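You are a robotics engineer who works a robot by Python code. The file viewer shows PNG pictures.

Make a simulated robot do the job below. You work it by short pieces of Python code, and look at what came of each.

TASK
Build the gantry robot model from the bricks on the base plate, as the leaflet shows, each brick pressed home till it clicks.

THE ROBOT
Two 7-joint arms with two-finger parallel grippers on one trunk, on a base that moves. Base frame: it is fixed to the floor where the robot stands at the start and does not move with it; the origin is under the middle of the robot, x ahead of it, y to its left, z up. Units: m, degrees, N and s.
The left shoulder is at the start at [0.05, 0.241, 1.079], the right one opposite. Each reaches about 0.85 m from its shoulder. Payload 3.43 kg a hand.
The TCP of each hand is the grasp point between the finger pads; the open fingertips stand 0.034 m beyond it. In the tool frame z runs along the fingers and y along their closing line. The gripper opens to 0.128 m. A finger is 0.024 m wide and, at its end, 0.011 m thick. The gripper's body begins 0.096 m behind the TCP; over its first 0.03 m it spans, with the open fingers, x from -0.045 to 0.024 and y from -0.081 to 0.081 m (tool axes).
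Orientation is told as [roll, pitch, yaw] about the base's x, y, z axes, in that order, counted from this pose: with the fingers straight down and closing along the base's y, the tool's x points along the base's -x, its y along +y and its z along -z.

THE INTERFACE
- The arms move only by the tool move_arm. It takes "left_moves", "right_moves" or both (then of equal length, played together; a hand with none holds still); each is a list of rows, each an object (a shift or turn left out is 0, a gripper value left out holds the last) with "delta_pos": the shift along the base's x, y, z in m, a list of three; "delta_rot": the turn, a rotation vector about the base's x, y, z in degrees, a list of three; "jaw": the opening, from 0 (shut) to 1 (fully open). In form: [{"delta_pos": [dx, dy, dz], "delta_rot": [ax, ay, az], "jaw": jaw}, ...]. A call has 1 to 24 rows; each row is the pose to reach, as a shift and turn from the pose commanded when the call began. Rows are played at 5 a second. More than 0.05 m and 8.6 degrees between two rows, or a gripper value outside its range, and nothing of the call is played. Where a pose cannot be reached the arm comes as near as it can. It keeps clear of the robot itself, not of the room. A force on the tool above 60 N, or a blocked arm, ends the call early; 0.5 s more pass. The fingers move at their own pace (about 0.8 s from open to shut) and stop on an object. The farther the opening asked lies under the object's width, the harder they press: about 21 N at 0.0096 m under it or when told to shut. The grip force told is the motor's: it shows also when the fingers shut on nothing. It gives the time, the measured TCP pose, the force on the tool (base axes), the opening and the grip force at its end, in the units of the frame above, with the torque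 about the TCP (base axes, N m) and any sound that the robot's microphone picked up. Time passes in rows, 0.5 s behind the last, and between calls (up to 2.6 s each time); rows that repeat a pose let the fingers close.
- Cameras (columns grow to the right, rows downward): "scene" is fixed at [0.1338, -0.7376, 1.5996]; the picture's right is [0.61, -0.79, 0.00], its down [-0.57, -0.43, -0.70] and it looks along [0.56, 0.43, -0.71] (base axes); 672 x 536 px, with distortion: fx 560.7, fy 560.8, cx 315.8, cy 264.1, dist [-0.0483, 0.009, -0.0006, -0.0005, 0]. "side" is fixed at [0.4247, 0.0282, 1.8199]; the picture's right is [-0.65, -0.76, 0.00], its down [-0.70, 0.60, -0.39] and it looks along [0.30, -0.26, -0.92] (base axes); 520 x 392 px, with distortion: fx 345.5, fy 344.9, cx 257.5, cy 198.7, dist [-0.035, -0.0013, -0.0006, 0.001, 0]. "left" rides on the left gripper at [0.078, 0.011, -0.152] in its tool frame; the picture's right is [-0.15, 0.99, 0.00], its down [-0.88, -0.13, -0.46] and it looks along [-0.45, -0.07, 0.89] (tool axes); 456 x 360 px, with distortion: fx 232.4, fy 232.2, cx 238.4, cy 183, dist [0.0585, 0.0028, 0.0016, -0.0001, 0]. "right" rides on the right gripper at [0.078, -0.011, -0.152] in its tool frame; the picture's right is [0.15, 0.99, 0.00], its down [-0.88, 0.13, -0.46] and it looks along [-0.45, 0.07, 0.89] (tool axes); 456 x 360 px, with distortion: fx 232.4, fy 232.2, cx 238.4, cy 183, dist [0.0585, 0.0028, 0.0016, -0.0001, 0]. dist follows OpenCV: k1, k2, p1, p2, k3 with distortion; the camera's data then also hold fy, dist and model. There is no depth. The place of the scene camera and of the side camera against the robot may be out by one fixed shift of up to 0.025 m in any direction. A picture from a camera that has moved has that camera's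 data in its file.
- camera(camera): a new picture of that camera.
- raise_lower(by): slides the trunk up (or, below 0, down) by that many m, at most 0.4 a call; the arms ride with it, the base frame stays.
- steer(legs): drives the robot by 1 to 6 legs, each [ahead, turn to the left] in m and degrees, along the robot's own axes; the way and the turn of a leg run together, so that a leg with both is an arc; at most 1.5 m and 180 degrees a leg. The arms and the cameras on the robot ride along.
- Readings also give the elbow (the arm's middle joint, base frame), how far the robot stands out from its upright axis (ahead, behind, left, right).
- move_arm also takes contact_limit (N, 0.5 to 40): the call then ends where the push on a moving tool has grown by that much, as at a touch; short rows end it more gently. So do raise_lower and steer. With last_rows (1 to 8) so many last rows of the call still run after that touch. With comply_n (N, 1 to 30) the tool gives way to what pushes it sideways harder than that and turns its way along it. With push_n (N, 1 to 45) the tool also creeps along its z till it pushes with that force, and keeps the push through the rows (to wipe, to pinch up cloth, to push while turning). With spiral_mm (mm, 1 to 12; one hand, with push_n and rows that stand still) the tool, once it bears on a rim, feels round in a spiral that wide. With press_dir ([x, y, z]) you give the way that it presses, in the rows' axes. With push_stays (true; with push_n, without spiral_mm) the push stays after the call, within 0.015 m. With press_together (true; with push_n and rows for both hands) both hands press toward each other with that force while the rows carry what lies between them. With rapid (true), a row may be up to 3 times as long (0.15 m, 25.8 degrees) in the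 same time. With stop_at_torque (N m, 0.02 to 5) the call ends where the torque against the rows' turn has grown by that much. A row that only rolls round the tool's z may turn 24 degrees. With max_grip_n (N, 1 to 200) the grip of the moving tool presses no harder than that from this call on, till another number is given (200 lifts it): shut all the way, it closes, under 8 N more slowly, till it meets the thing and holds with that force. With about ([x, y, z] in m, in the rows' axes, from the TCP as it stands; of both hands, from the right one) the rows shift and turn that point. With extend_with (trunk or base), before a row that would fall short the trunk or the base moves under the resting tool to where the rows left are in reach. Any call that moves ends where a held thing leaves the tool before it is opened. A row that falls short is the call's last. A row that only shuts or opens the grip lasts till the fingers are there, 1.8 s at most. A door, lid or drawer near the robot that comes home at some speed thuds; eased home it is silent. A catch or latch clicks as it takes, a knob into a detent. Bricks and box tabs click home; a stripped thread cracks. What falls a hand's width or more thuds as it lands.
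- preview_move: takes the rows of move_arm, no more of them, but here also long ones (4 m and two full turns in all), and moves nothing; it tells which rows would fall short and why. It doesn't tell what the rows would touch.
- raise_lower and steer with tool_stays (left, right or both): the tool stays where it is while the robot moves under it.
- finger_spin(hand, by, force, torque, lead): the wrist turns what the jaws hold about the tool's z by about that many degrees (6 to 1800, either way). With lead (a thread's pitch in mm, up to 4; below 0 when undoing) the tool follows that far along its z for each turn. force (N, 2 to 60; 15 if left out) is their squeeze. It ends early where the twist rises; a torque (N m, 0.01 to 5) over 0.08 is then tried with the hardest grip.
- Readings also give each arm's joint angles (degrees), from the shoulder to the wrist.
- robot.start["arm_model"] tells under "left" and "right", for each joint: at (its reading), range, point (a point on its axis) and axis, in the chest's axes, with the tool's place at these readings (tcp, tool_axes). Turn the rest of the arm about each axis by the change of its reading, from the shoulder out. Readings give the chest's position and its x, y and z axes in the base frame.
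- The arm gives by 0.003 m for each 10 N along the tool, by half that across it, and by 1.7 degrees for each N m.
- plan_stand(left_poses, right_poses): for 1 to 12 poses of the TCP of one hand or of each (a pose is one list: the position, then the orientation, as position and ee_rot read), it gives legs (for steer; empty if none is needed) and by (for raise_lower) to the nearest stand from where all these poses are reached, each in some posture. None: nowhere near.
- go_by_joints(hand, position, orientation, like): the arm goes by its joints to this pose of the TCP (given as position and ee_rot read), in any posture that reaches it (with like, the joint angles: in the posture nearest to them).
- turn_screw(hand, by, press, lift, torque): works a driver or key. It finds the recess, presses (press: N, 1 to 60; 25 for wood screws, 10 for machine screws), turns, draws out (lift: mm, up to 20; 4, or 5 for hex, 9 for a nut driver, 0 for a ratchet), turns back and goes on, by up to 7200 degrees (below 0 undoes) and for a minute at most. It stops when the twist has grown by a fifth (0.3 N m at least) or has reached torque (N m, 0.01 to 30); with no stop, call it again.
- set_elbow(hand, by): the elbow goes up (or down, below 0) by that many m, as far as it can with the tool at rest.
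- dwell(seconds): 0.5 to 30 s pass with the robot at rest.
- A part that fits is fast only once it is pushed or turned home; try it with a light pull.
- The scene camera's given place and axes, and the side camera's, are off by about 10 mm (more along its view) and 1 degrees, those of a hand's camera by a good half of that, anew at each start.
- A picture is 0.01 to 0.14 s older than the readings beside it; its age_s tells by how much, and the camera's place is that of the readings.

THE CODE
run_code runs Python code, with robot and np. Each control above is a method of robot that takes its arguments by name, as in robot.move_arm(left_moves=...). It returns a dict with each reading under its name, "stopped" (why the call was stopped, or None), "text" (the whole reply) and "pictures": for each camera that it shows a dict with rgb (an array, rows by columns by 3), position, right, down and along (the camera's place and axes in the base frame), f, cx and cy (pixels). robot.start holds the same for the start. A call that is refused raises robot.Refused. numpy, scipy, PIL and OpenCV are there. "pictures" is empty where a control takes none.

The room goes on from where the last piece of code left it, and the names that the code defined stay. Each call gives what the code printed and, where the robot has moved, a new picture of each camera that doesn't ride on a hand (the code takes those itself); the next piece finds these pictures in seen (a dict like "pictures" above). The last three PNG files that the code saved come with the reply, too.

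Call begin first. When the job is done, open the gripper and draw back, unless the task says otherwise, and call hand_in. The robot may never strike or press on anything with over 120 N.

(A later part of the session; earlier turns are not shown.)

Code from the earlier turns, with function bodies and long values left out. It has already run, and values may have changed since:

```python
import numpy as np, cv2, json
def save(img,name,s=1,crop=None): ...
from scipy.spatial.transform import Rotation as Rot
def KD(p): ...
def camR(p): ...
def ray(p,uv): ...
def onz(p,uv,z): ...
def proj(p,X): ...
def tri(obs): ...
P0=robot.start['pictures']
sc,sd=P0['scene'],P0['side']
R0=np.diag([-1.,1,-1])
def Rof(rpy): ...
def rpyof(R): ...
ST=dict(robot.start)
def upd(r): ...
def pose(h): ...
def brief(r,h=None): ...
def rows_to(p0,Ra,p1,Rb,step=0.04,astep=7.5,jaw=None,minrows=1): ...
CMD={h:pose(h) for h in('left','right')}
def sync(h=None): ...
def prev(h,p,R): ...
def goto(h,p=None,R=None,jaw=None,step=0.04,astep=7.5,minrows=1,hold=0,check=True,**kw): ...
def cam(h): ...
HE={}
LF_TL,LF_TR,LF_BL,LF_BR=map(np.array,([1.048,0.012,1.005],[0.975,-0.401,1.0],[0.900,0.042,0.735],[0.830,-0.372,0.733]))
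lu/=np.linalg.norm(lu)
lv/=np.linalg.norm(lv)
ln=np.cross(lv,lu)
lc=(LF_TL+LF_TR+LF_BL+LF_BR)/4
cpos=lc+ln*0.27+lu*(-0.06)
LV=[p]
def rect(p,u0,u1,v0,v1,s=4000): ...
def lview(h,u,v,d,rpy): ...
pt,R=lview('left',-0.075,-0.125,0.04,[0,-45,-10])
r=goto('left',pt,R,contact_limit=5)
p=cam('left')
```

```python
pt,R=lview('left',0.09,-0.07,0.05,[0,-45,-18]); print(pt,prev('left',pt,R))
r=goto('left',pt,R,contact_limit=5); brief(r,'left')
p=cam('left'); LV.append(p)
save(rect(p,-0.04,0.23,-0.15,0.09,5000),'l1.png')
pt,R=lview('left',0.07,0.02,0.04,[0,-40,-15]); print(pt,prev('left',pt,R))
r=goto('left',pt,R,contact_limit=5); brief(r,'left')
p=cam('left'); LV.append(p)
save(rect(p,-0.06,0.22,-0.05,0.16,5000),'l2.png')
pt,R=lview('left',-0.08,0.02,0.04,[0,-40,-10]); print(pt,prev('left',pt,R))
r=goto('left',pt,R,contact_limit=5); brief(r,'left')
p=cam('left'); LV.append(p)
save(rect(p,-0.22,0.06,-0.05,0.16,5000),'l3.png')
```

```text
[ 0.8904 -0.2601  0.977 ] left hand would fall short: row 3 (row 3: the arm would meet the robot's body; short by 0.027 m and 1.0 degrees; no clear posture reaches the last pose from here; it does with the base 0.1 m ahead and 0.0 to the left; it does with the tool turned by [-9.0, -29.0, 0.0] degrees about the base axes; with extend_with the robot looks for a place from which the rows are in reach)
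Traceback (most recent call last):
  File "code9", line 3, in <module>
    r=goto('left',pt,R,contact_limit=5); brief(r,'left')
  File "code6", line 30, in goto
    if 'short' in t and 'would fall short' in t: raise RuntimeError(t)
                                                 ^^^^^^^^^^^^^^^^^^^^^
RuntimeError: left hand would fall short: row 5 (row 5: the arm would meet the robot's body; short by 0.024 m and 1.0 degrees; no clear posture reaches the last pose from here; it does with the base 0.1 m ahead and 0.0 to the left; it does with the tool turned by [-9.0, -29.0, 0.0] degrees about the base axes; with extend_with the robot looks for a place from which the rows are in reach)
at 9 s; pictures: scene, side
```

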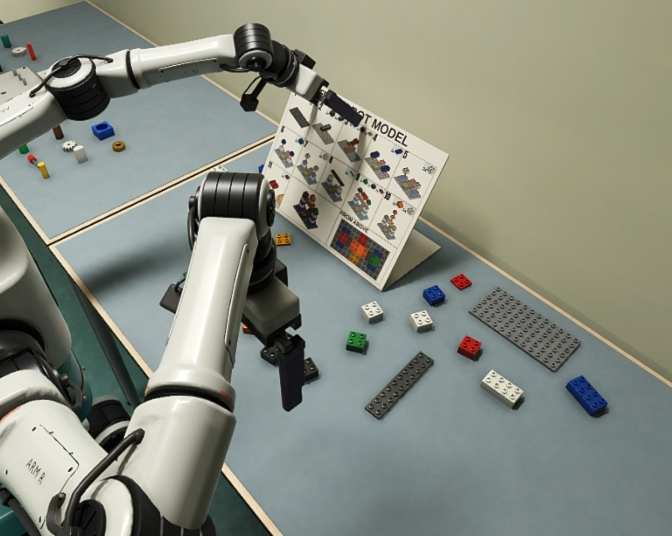

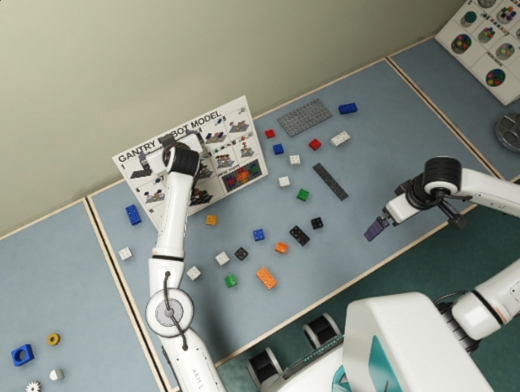

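```python
pt,R=lview('left',-0.08,0.02,0.04,[0,-40,-10]); print(pt,prev('left',pt,R))
r=goto('left',pt,R,contact_limit=5); brief(r,'left')
p=cam('left'); LV.append(p)
save(rect(p,-0.22,0.06,-0.05,0.16,5000),'l3.png')
r=goto('left',[0.66,0.10,0.98],[0,0,-11.5]); brief(r,'left')
pt,R=lview('right',0.11,-0.08,0.09,[0,-45,-5]); print(pt,prev('right',pt,R))
r=goto('right',pt,R); 
pt,R=lview('right',0.11,-0.09,0.045,[0,-45,-5]); r=goto('right',pt,R,contact_limit=5); brief(r,'right')
p=cam('right'); LV.append(p)
save(rect(p,-0.04,0.23,-0.15,0.09,5000),'l1.png')
pt,R=lview('right',0.09,0.02,0.045,[0,-40,-5]); print(pt,prev('right',pt,R))
r=goto('right',pt,R,contact_limit=5); brief(r,'right')
p=cam('right'); LV.append(p)
save(rect(p,-0.06,0.22,-0.05,0.16,5000),'l2.png')
```

```text
[ 0.8863 -0.0895  0.8969] every row is in reach
t=15.0 stop=None 
 left: p=[0.8881, -0.0915, 0.8979] rpy=[-0.1, -40.1, -10.0] F=[0.5, 0.3, 0.6] T=[0.02, -0.02, -0.01] op=0.1279 g=0.0 q=[95.9, 15.3, -100.4, 67.0, -116.4, 62.0, -117.1] el=[0.5831, 0.1901, 1.1059]
t=17.2 stop=None 
 left: p=[0.6587, 0.1017, 0.9797] rpy=[0.3, -0.1, -11.2] F=[0.6, 0.5, 0.6] T=[0.02, -0.01, 0.01] op=0.1279 g=0.0 q=[109.7, 47.9, -90.8, 100.7, -74.4, 101.2, -125.5] el=[0.5216, 0.361, 1.1549]
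[ 0.8562 -0.2802  1.005 ] right hand would fall short: row 7, 8 (row 7: joint 1, 2 at its end (1 is at the shoulder); short by 0.044 m and 4.0 degrees; another posture of the arm reaches the last pose; with extend_with the robot looks for a place from which the rows are in reach)
Traceback (most recent call last):
  File "code10", line 8, in <module>
    r=goto('right',pt,R);
  File "code6", line 30, in goto
    if 'short' in t and 'would fall short' in t: raise RuntimeError(t)
                                                 ^^^^^^^^^^^^^^^^^^^^^
RuntimeError: right hand would fall short: row 10, 11, 12 (row 10: joint 1, 2 at its end (1 is at the shoulder); short by 0.022 m and 2.0 degrees; another posture of the arm reaches the last pose; with extend_with the robot looks for a place from which the rows are in reach)
at 17 s; pictures: scene, side, l3.png
```

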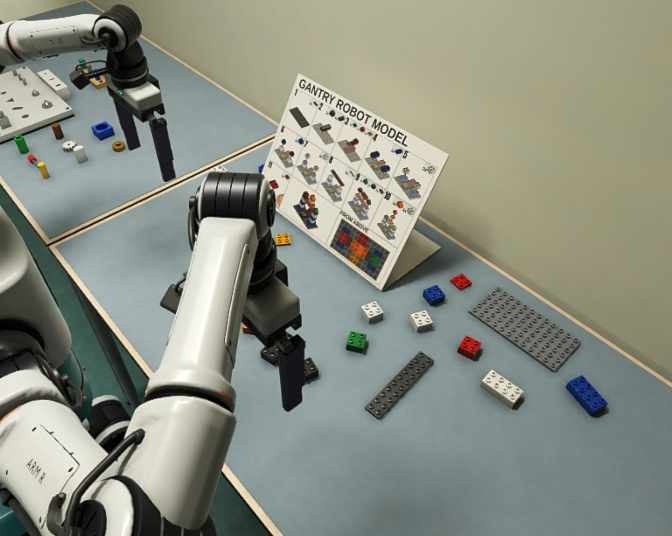

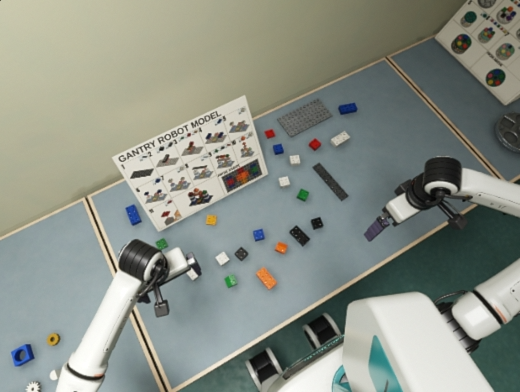

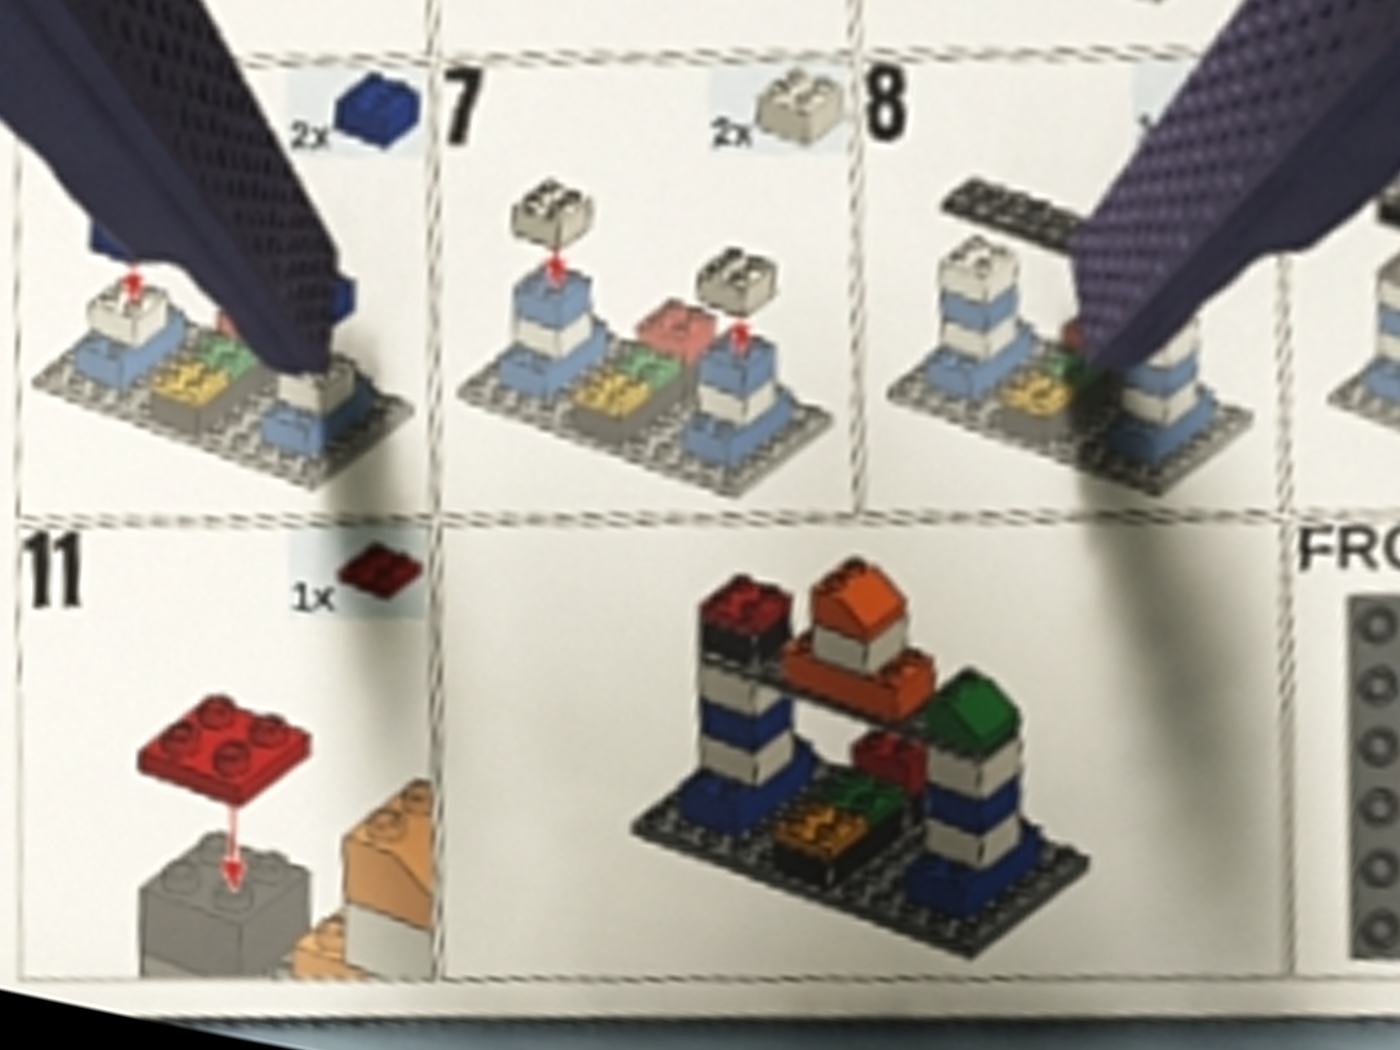

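```python
AM=robot.start['arm_model']
def fk_chest(h,q):
    m=AM[h]; R=np.eye(3); t=np.zeros(3); pts=[]
    for i in range(7):
        a=np.array(m['axis'][i]);a=a/np.linalg.norm(a); c=np.array(m['point'][i])
        pts.append(R@c+t)
        Ri=Rot.from_rotvec(a*np.radians(q[i]-m['at'][i])).as_matrix()
        t=R@(c-Ri@c)+t; R=R@Ri
    return R@np.array(m['tcp'])+t, R@np.array(m['tool_axes']).T, np.array(pts)
def fk(h,q):
    p,R,pts=fk_chest(h,q); C=np.array(ST['chest axes']).T; c=np.array(ST['chest position'])
    return C@p+c, C@R, pts@C.T+c
q=ST['left_joint angles']
for h in('left','right'):
    p,R,pts=fk(h,q); print(h,p,rpyof(R),pts[3])
print(fk('right',ST['right_joint angles'])[0],ST['right_position'])
```

```text
left [0.6586 0.1029 0.9796] [  0.2346   0.0086 -11.225 ] [0.5204 0.3615 1.1531]
right [ 0.5661 -0.3516  0.9797] [ -0.243    0.0085 -11.8078] [ 0.3377 -0.5356  1.1531]
[ 0.4085 -0.4085  1.0262] [0.4086, -0.4095, 1.0268]
at 17 s; pictures: none, as the robot has not moved
```

```python
QH=[109.7,47.9,-90.8,100.7,-74.4,101.2,-125.5]
r=upd(robot.go_by_joints(hand='right',position=[0.55,-0.36,0.99],orientation=[0,0,-11.5],like=QH)); brief(r,'right')
pt,R=lview('right',0.11,-0.08,0.09,[0,-45,-5]); print(pt,prev('right',pt,R))
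r=goto('right',pt,R); 
pt,R=lview('right',0.11,-0.09,0.045,[0,-45,-5]); r=goto('right',pt,R,contact_limit=5); brief(r,'right')
p=cam('right'); LV.append(p)
save(rect(p,-0.04,0.23,-0.15,0.09,5000),'l1.png')
pt,R=lview('right',0.09,0.02,0.045,[0,-40,-5]); print(pt,prev('right',pt,R))
r=goto('right',pt,R,contact_limit=5); brief(r,'right')
p=cam('right'); LV.append(p)
save(rect(p,-0.06,0.22,-0.05,0.16,5000),'l2.png')
```

```text
t=21.8 stop=None 
 right: p=[0.5497, -0.3613, 0.9904] rpy=[0.0, 0.0, -11.4] F=[0.3, -0.5, -0.4] T=[0.0, -0.02, 0.01] op=0.1284 g=0.0 q=[115.4, 50.6, -96.0, 103.2, -71.2, 99.6, -126.8] el=[0.3174, -0.5449, 1.1685]
[ 0.8562 -0.2802  1.005 ] every row is in reach
t=26.1 stop=None 
 right: p=[0.9014, -0.2878, 0.9894] rpy=[0.1, -45.0, -5.1] F=[0.0, -0.7, 0.0] T=[0.02, 0.0, 0.01] op=0.1284 g=0.0 q=[101.6, 13.6, -97.6, 53.1, -105.4, 55.9, -139.5] el=[0.4587, -0.3956, 1.14]
[ 0.8528 -0.2582  0.8979] every row is in reach
t=30.8 stop=None 
 right: p=[0.8486, -0.257, 0.9003] rpy=[0.4, -40.3, -5.4] F=[-0.5, 0.3, 0.3] T=[-0.01, 0.03, -0.02] op=0.1284 g=0.0 q=[99.0, 17.7, -104.6, 69.9, -110.6, 55.2, -123.4] el=[0.452, -0.4154, 1.118]
at 31 s; pictures: scene, side, l1.png, l2.png
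```

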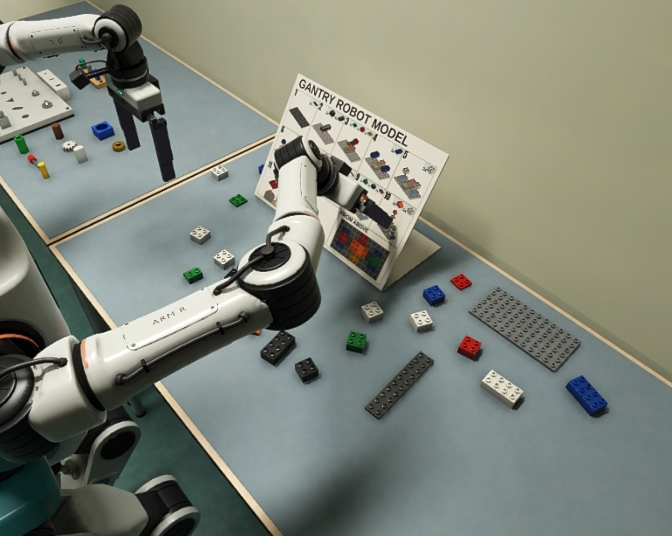

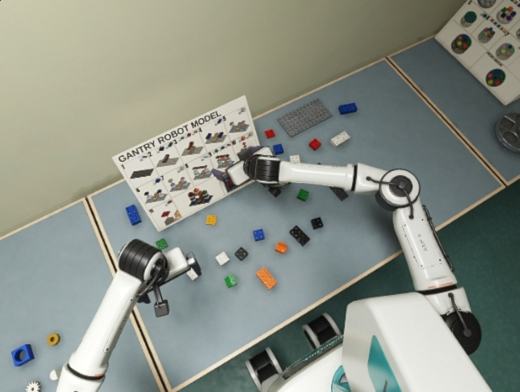

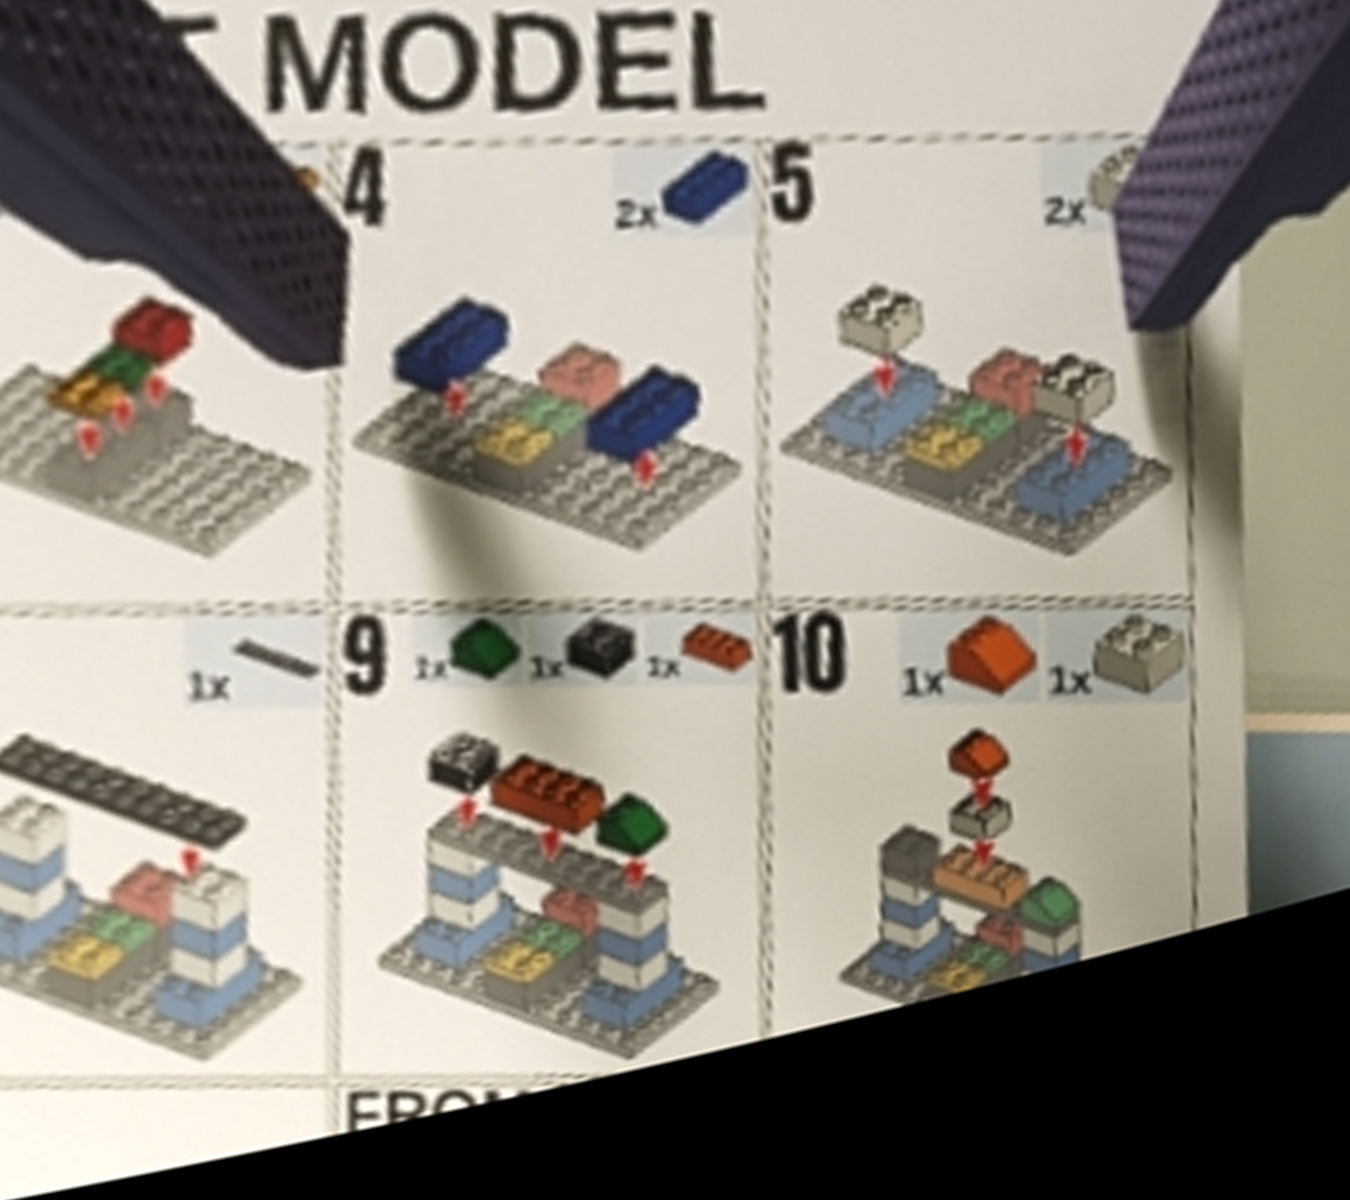

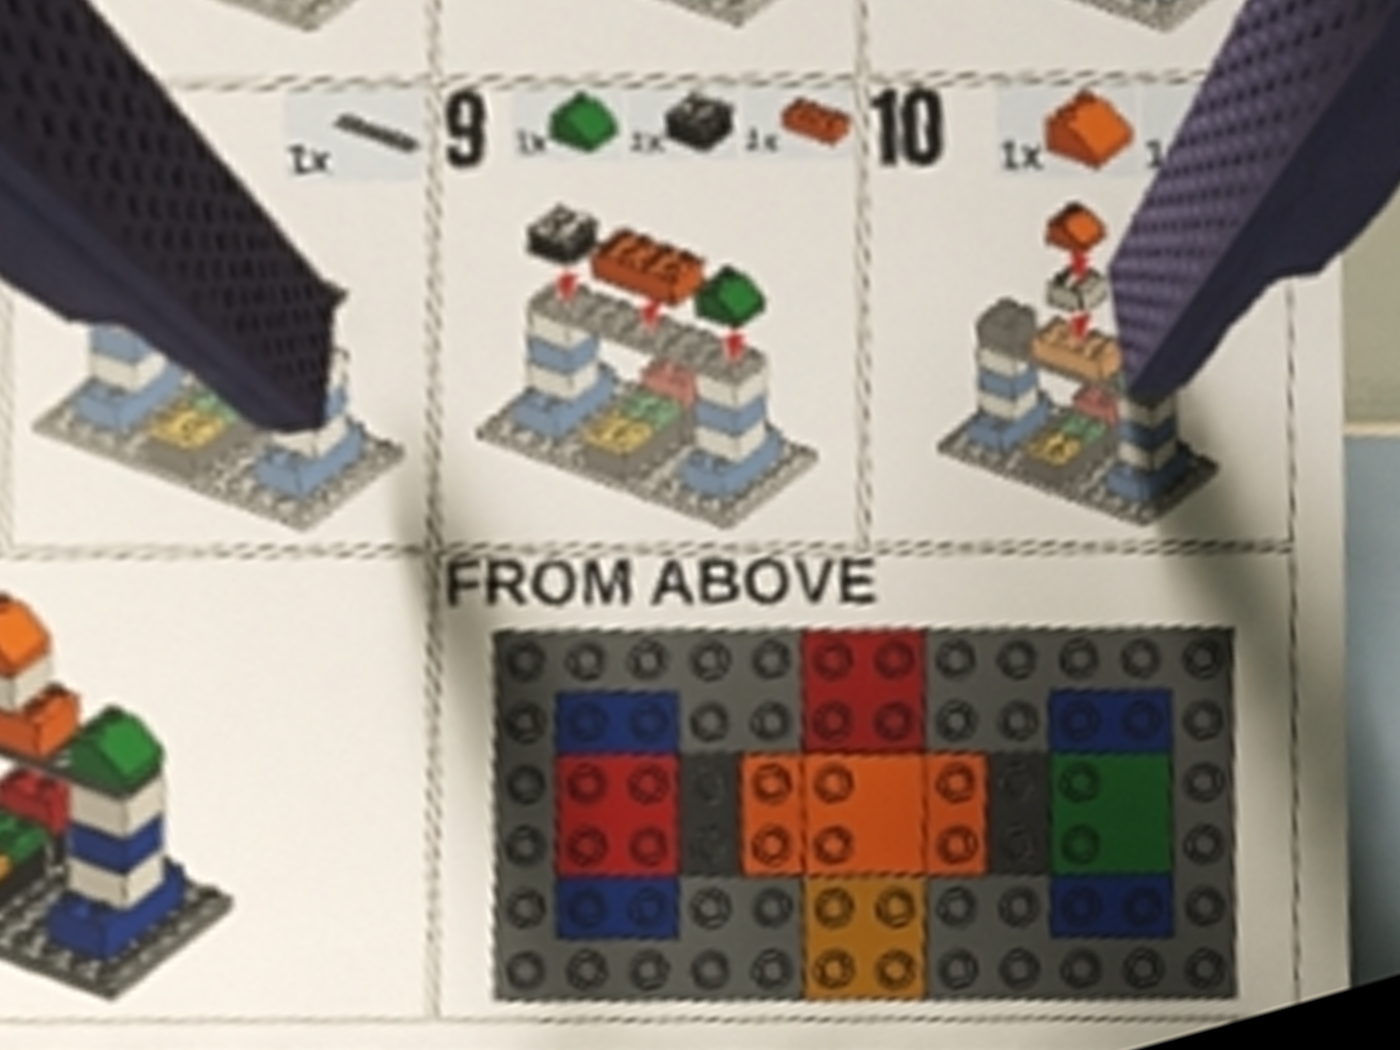

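```python
r=goto('right',[0.72,-0.28,0.96],[0,-15,-8]); r=goto('right',[0.55,-0.36,0.99],[0,0,-11.5])
TH=-11.3; nT=np.array([np.cos(np.radians(TH)),np.sin(np.radians(TH)),0]); tT=np.array([-nT[1],nT[0],0]); EDGE=0.425
def nt(p): p=np.array(p)[:2]; return np.array([p@nT[:2]-EDGE,p@tT[:2]])
def W(n,t,z): return nT*(n+EDGE)+tT*t+np.array([0,0,z])
parts_sd={'blue24L':(133,214),'whiteA':(125,253),'greenP':(162,244),'yellowP':(211,220),'whiteB':(194,273),'whiteC':(222,258),'blackA':(241,254),'greenS':(230,281),'orange24':(266,277),'blueA':(258,235),'orangeS':(281,247),'black24':(299,235),'blackB':(317,223),'green22':(303,195),'whiteD':(284,181),'whiteE':(295,159),'blueB':(278,149),'redP':(270,133),'red22':(315,144),'beam':(330,181),'white24':(340,138),'blue24R':(347,108),'base':(305,117)}
for k,v in parts_sd.items():
    X=onz(sd,v,0.74)[0]; print(k,X[:2],nt(X))
for q4 in(2,10,20,30,40):
    q=list(QH);q[3]=q4; p,R,pts=fk_chest('right',q); print(q4,np.linalg.norm(pts[5]-pts[1]))
for P in [[0.925,-0.647,0.77,0,0,80],[0.925,-0.647,0.77,0,0,-100],[0.89,-0.64,0.77,0,0,80],[0.89,-0.64,0.77,0,0,-100],[0.955,-0.49,0.77,0,0,30]]:
    a=robot.plan_stand(right_poses=[P]); b=robot.plan_stand(left_poses=[P])
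    print(P,'R',a['legs'],a['by'],'L',b['legs'],b['by'])
p=cam('right'); save(p['rgb'][::-1,::-1].copy(),'r.png',2)
```

```text
blue24L [1.0057 0.0785] [0.5458 0.274 ]
whiteA [0.9091 0.1715] [0.4329 0.3463]
greenP [0.856  0.0636] [0.4019 0.2301]
yellowP [ 0.8175 -0.1073] [0.3977 0.055 ]
whiteB [0.7132 0.0411] [0.2663 0.1801]
whiteC [ 0.6934 -0.055 ] [0.2658 0.0819]
blackA [ 0.664 -0.109] [0.2475 0.0232]
greenS [ 0.6206 -0.0286] [0.1892 0.0936]
orange24 [ 0.5572 -0.121 ] [ 0.1451 -0.0095]
blueA [ 0.6764 -0.1914] [ 0.2758 -0.0551]
orangeS [ 0.5977 -0.2209] [ 0.2044 -0.0995]
black24 [ 0.5891 -0.2924] [ 0.21   -0.1713]
blackB [ 0.5802 -0.3659] [ 0.2157 -0.2451]
green22 [ 0.6837 -0.401 ] [ 0.324  -0.2593]
whiteD [ 0.7655 -0.3879] [ 0.4016 -0.2304]
whiteE [ 0.8044 -0.4771] [ 0.4573 -0.3102]
blueB [ 0.875 -0.459] [ 0.523  -0.2786]
redP [ 0.9455 -0.4829] [ 0.5968 -0.2882]
red22 [ 0.8024 -0.5756] [ 0.4747 -0.4073]
beam [ 0.6608 -0.5092] [ 0.3227 -0.3698]
white24 [ 0.7607 -0.6639] [ 0.451 -0.502]
blue24R [ 0.8377 -0.7836] [ 0.55   -0.6043]
base [ 0.9128 -0.6314] [ 0.5938 -0.4403]
2 0.6106567038938244
10 0.6112137410042254
20 0.6077247314481049
30 0.5996118381134147
40 0.5869368574800642
[0.925, -0.647, 0.77, 0, 0, 80] R [[0.0, -80.5], [0.4562, 0.0], [0.0, 170.5]] -0.2 L [[0.0, -78.7], [0.3824, 0.0], [0.0, -11.3]] -0.2
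[0.925, -0.647, 0.77, 0, 0, -100] R [[0.0, -80.5], [0.4562, 0.0], [0.0, 170.5]] -0.2 L [[0.0, -78.7], [0.3824, 0.0], [0.0, -11.3]] -0.2
[0.89, -0.64, 0.77, 0, 0, 80] R [[0.0, -80.5], [0.4562, 0.0], [0.0, 170.5]] -0.2 L [[0.0, -78.7], [0.3824, 0.0], [0.0, -11.3]] -0.2
[0.89, -0.64, 0.77, 0, 0, -100] R [[0.0, -80.5], [0.4562, 0.0], [0.0, 170.5]] -0.2 L [[0.0, -78.7], [0.3824, 0.0], [0.0, -11.3]] -0.2
[0.955, -0.49, 0.77, 0, 0, 30] R [[0.0, -76.0], [0.3092, 0.0], [0.0, 166.0]] -0.2 L [[0.0, -63.4], [0.1677, 0.0], [0.0, -26.6]] -0.2
at 33 s; pictures: scene, side, r.png
```

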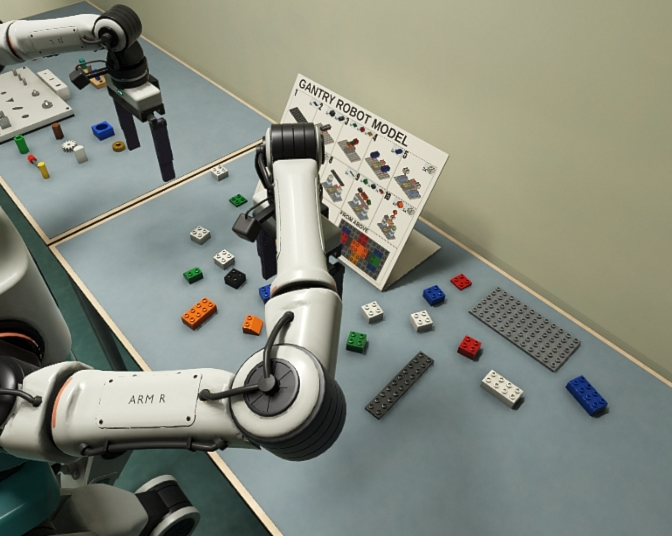

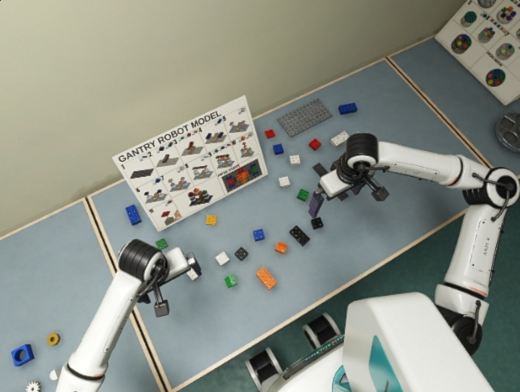

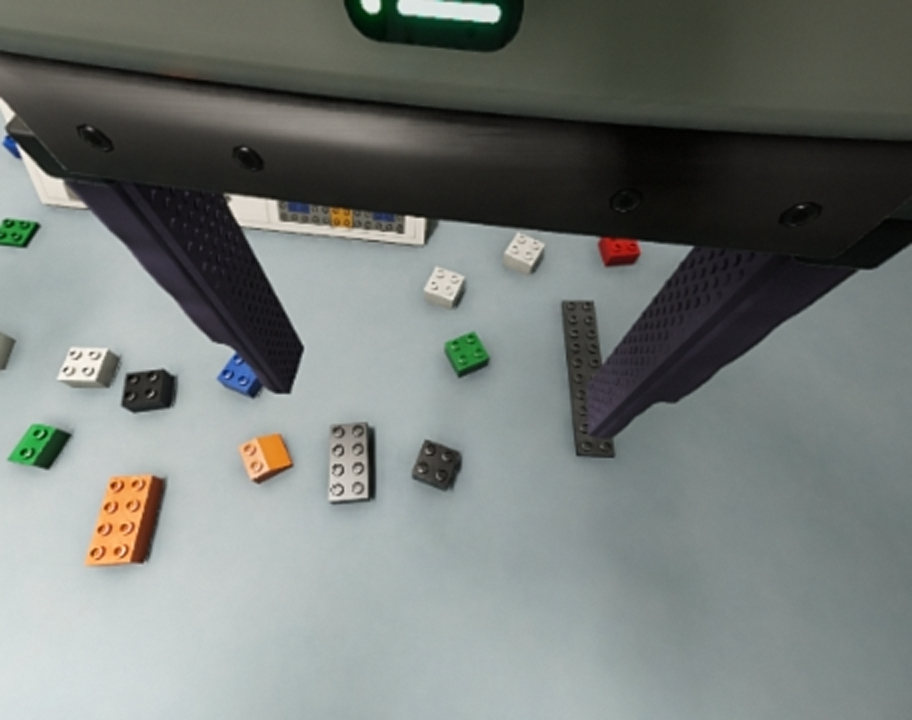

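```python
r=upd(robot.steer(legs=[[0,90]])); print(r['text'])
```

```text
clock: 37.5
left_position: [0.0481, 0.4511, 0.9805]
left_ee_rot: [0.3, 0.1, 77.4]
left_ft_force: [-0.4, 0.0, -1.1]
left_wrist_torque: [0.01, 0.05, 0.04]
left_opening: 0.1279
left_grasp_force: 0.1
left_joint angles: [110.1, 47.8, -91.2, 100.5, -74.1, 101.1, -125.7]
left_elbow: [-0.2132, 0.3232, 1.1537]
right_position: [0.5056, 0.3341, 0.9901]
right_ee_rot: [0.0, 0.6, 77.2]
right_ft_force: [0.1, -0.1, 0.1]
right_wrist_torque: [0.02, 0.01, -0.03]
right_opening: 0.1284
right_grasp_force: 0.0
right_joint angles: [114.9, 50.0, -95.2, 102.3, -70.9, 100.5, -126.7]
right_elbow: [0.6817, 0.1016, 1.1652]
trunk travel left (down, up): [-0.25, 0.152]
robot x, y, heading: [0.1733, -0.0383, 77.2]
stands out: [0.495, 0.28, 0.52, 0.53]
chest position: [0.1732, -0.0357, 1.0784]
chest axes: [[0.2218, 0.9751, 0.0], [-0.9751, 0.2218, 0.0002], [0.0002, 0.0, 1.0]]
at 38 s; pictures: scene, side
```

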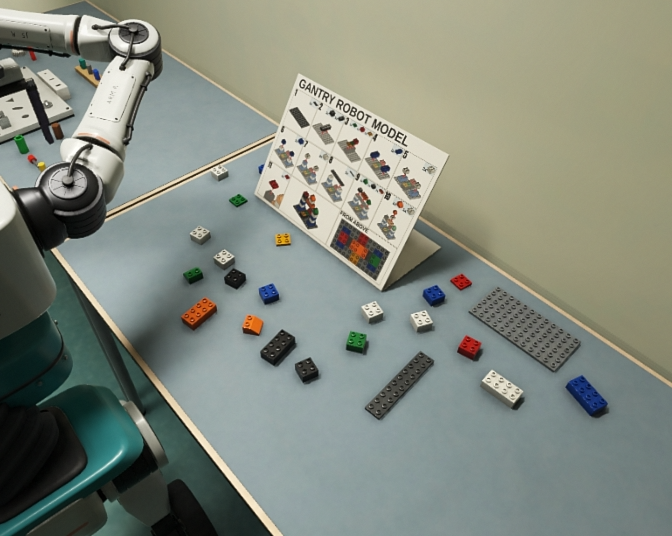

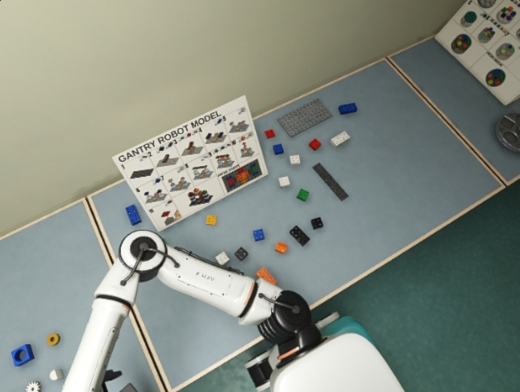

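```python
save(seen['scene']['rgb'],'a.png',4,(0,240,300,536))
save(seen['side']['rgb'],'b.png',6,(220,260,420,392))
for a,b in[((140,452),(346,318)),((165,455),(335,314)),((130,470),(352,322))]:
    X,e=tri([(seen['scene'],a),(seen['side'],b)]); print(X,nt(X),e)
print(nt(ST['robot x, y, heading'][:2]))
```

```text
[ 0.3024 -0.2306  0.6926] [-0.0832 -0.1668] [array([ 1.2, -0.6]), array([0.3, 0.7])]
[ 0.3338 -0.2305  0.6231] [-0.0525 -0.1606] [array([-2.1,  1.1]), array([-0.5, -1.2])]
[ 0.2763 -0.2374  0.6809] [-0.1075 -0.1786] [array([ 3.7, -1.9]), array([1., 2.])]
[-0.2476 -0.0036]
at 38 s; pictures: a.png, b.png
```

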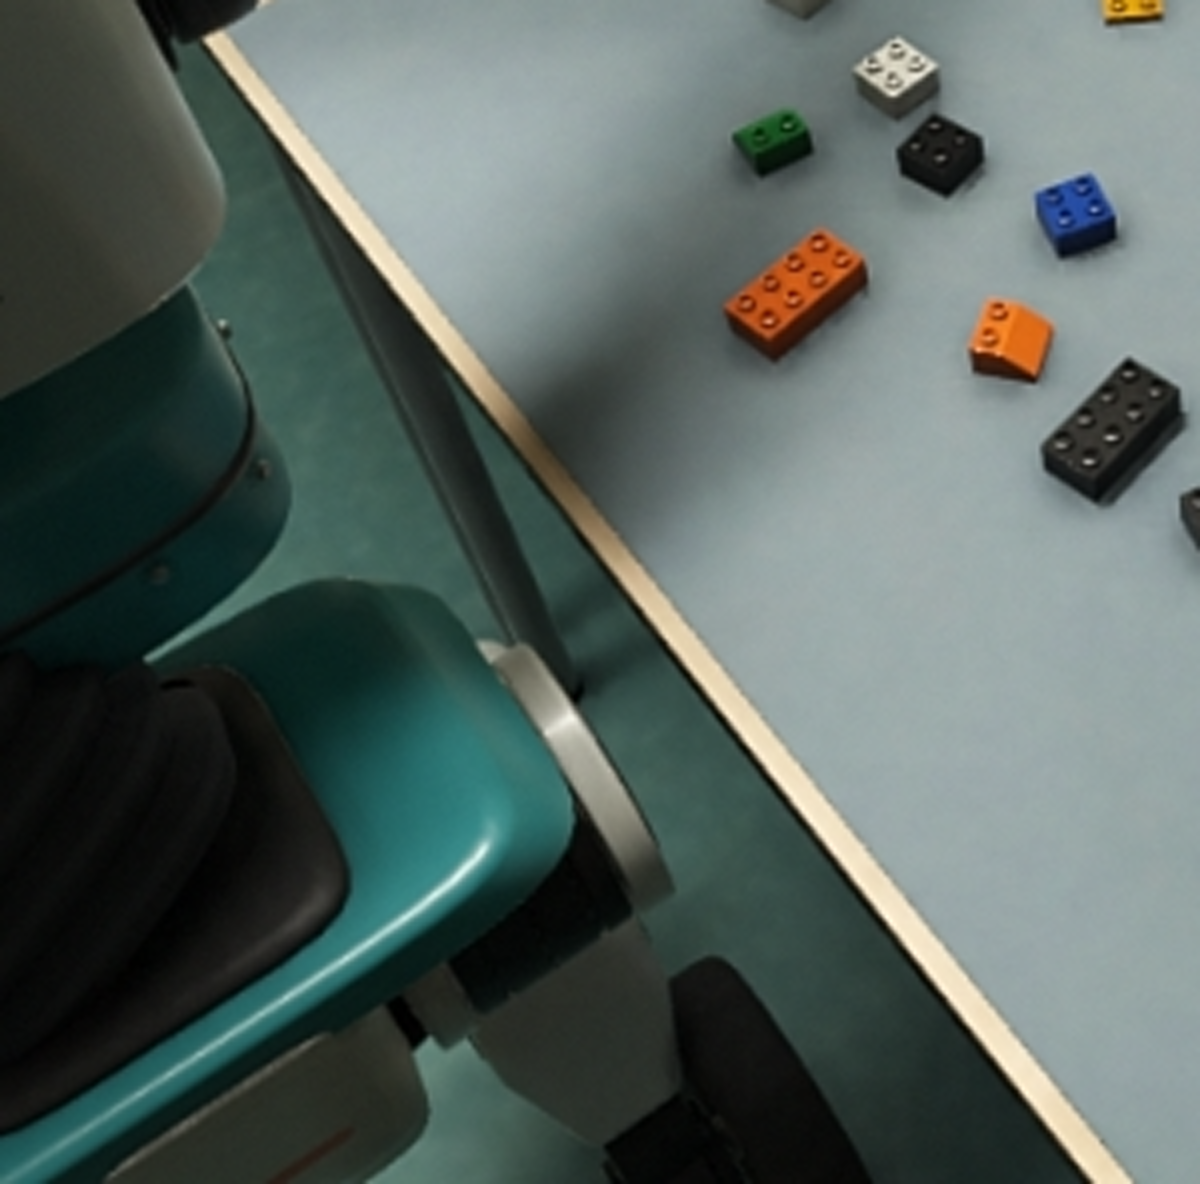

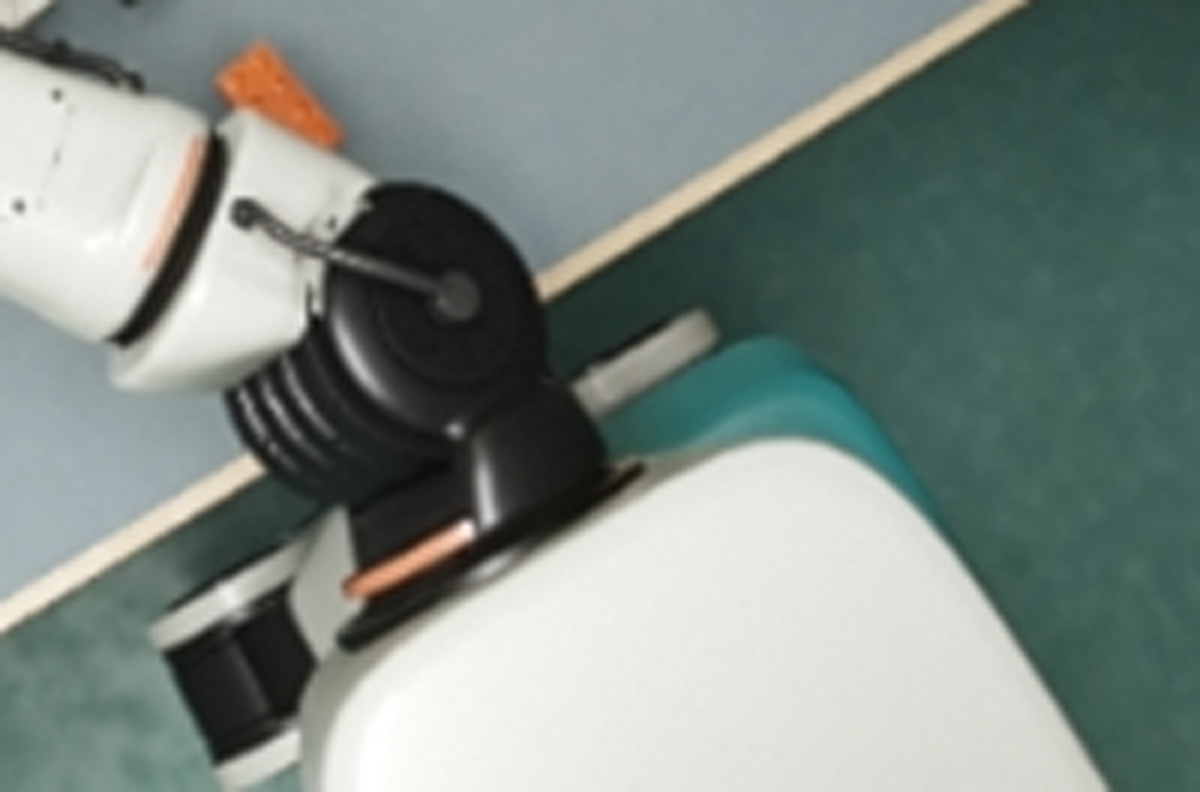

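```python
def base():
    x,y,hd=ST['robot x, y, heading']; a=nt([x,y]); return a[0],a[1],hd-TH
print(base())
r=upd(robot.steer(legs=[[0,4.0]])); print(base(),r['stopped'])
r=upd(robot.steer(legs=[[-0.22,0]])); print(base(),r['stopped'])
```

```text
(np.float64(-0.24755474234938352), np.float64(-0.003600074625106954), 88.5)
(np.float64(-0.2529668336484801), np.float64(0.0005193024843894375), 92.2) None
(np.float64(-0.24027759612569569), np.float64(-0.22272189723262148), 92.3) None
at 40 s; pictures: scene, side
```

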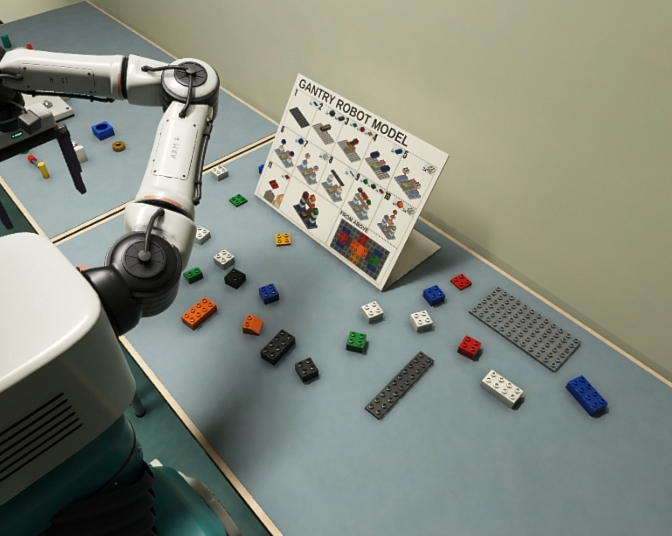

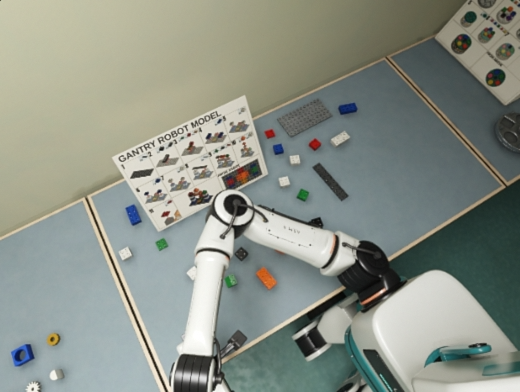

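```python
r=upd(robot.steer(legs=[[-0.23,0]])); print(base(),r['stopped'])
print(prev('right',W(0.25,0.0,0.88),Rof([0,0,40])))
r=goto('right',W(0.25,0.0,0.86),[0,0,40],hold=2); brief(r,'right')
p=cam('right'); save(p['rgb'][::-1,::-1].copy(),'r.png',3)
```

```text
(np.float64(-0.2274128026166936), np.float64(-0.4514347676356024), 92.5) None
every row is in reach
t=44.5 stop=None 
 right: p=[0.661, -0.1305, 0.86] rpy=[0.1, 0.5, 40.0] F=[0.6, 0.2, 0.3] T=[0.0, -0.02, 0.03] op=0.1284 g=0.0 q=[103.0, 77.6, -102.7, 89.7, -86.8, 90.2, -126.8] el=[0.6579, -0.4324, 1.0951]
at 45 s; pictures: scene, side, r.png
```

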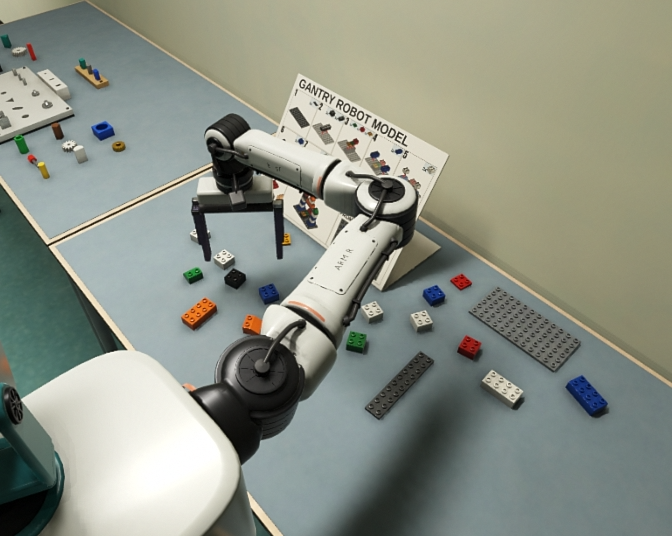

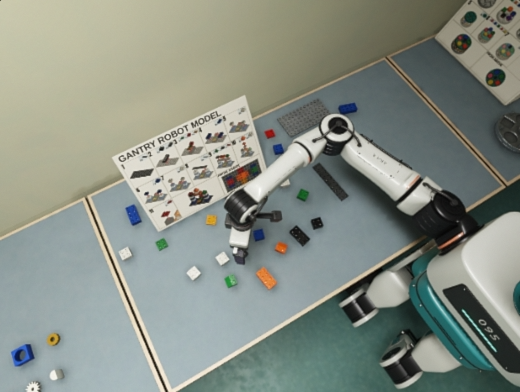

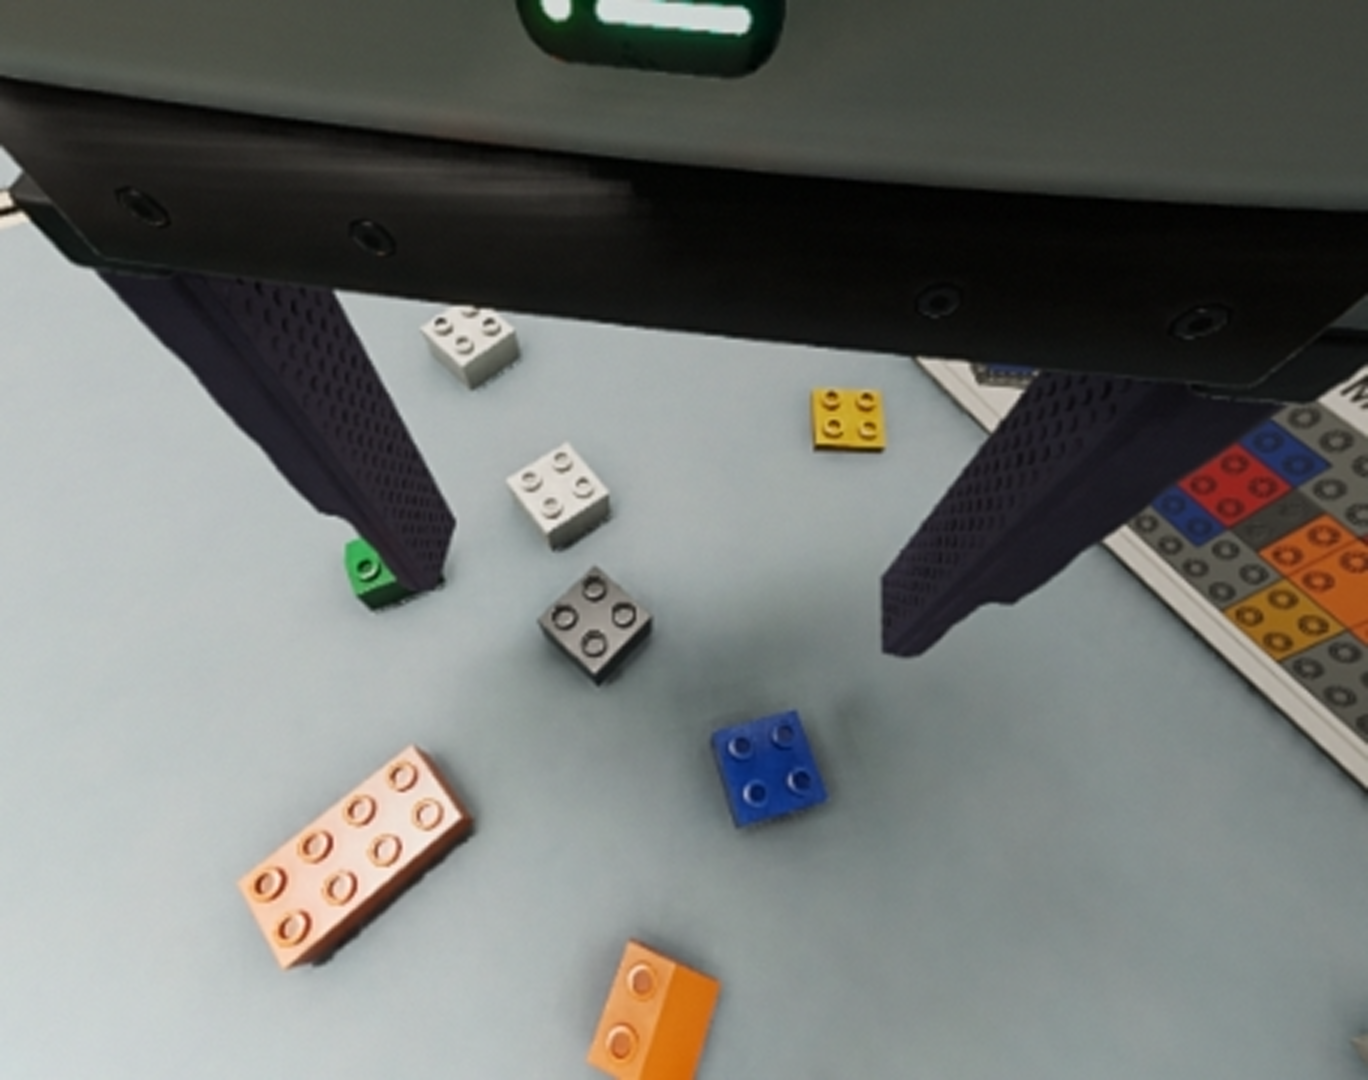

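```python
def snap(h='right'):
    p=dict(cam(h)); p['tool']=pose(h); p['op']=ST[h+'_opening']; p['q']=list(ST[h+'_joint angles']); p['h']=h
    return p
def Rty(yaw,pitch=0,roll=0):  # yaw first frame, tilt about the hand's own axes
    return Rot.from_euler('z',yaw,degrees=True).as_matrix()@Rot.from_euler('xy',[roll,pitch],degrees=True).as_matrix()@R0
CAL=[snap()]
plan=[(0.23,-0.02,0.83,40,0,0),(0.23,-0.05,0.85,0,0,0),(0.22,-0.05,0.84,-25,0,0),(0.24,-0.03,0.87,10,-20,0),(0.23,-0.02,0.86,40,0,18),(0.23,-0.02,0.86,40,0,-18),
      (0.22,0.0,0.86,60,-25,0),(0.21,-0.02,0.84,80,0,0),(0.21,-0.03,0.92,80,10,0),(0.19,-0.03,0.84,120,0,0),(0.18,-0.06,0.85,160,0,0),(0.21,-0.03,0.87,110,-15,10),(0.22,-0.03,0.95,50,0,0)]
for n,t,z,yw,pi,ro in plan:
    try:
        r=goto('right',W(n,t,z),Rty(yw,pi,ro),hold=2)
    except RuntimeError as e:
        print('skip',n,t,yw,str(e)[:150]); continue
    CAL.append(snap()); print(ST['right_position'],ST['right_ee_rot'],ST['right_joint angles'],nt(ST['right_elbow']),ST['right_elbow'][2],ST['chest position'])
def sheet(imgs,name,cols=3,s=1):
    h,w=imgs[0].shape[:2]; rows=(len(imgs)+cols-1)//cols; S=np.zeros((rows*h,cols*w,3),np.uint8)
    for i,im in enumerate(imgs): S[i//cols*h:i//cols*h+h,i%cols*w:i%cols*w+w]=im
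    save(S,name,s)
sheet([c['rgb'][::-1,::-1] for c in CAL],'s.png',4)
```

```text
[0.6369, -0.1487, 0.8289] [0.0, -0.3, 40.0] [100.1, 81.0, -103.8, 98.2, -89.2, 85.9, -121.6] [ 0.3123 -0.3101] 1.0862 [0.1062, -0.4823, 1.0787]
[0.6364, -0.1778, 0.8511] [-0.1, -0.2, 0.0] [100.6, 86.6, -99.6, 104.1, -89.3, 90.8, -81.1] [ 0.3175 -0.3393] 1.0835 [0.1062, -0.4823, 1.0786]
[0.6229, -0.1757, 0.8392] [0.2, 0.0, -24.8] [98.0, 85.8, -99.1, 105.9, -89.8, 88.7, -53.8] [ 0.3169 -0.3379] 1.0813 [0.1062, -0.4823, 1.0787]
[0.6448, -0.1589, 0.8705] [-0.1, -19.9, 10.0] [98.9, 82.8, -97.0, 113.9, -107.8, 95.5, -78.7] [ 0.3104 -0.3186] 1.0844 [0.1062, -0.4823, 1.0787]
[0.6397, -0.1477, 0.8609] [18.2, 0.0, 40.0] [96.3, 91.3, -95.1, 98.8, -77.8, 77.6, -132.4] [ 0.3196 -0.3667] 1.0777 [0.1061, -0.4824, 1.0787]
[0.6375, -0.1482, 0.8586] [-18.2, 0.1, 39.9] [100.3, 69.1, -102.4, 93.5, -94.1, 103.6, -115.3] [ 0.2899 -0.2514] 1.0982 [0.1062, -0.4823, 1.0784]
[0.6332, -0.1274, 0.861] [-0.1, -25.0, 59.8] [98.9, 91.5, -99.5, 118.8, -110.0, 73.5, -128.1] [ 0.3201 -0.3635] 1.0739 [0.1062, -0.4824, 1.0784]
[0.6169, -0.1443, 0.8388] [0.3, -0.1, 80.1] [97.0, 80.0, -98.6, 100.7, -88.9, 87.8, -158.2] [ 0.3091 -0.3045] 1.0873 [0.1062, -0.4824, 1.0784]
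[0.6167, -0.1534, 0.9206] [-0.2, 9.7, 80.0] [104.2, 73.3, -94.9, 91.9, -82.4, 107.7, -159.3] [ 0.298  -0.2739] 1.1044 [0.1047, -0.4826, 1.0822]
skip 0.19 -0.03 120 right hand would fall short: row 3, 4, 5, 6 (row 3: joint 7 at its end (1 is at the shoulder); short by 0.007 m and 4.0 degrees; another posture of th
skip 0.18 -0.06 160 right hand would fall short: row 3, 4, 5, 6, 7, 8, 9, 10, 11 (row 3: joint 7 at its end (1 is at the shoulder); short by 0.006 m and 6.0 degrees; anot
skip 0.21 -0.03 110 right hand would fall short: row 3, 4, 5, 6 (row 3: joint 7 at its end (1 is at the shoulder); short by 0.007 m and 5.0 degrees; another posture of th
[0.6275, -0.154, 0.9493] [0.3, 0.4, 49.7] [106.8, 79.5, -90.5, 97.5, -84.3, 105.5, -129.6] [ 0.3072 -0.3059] 1.1042 [0.1047, -0.4826, 1.0822]
at 61 s; pictures: scene, side, s.png
```

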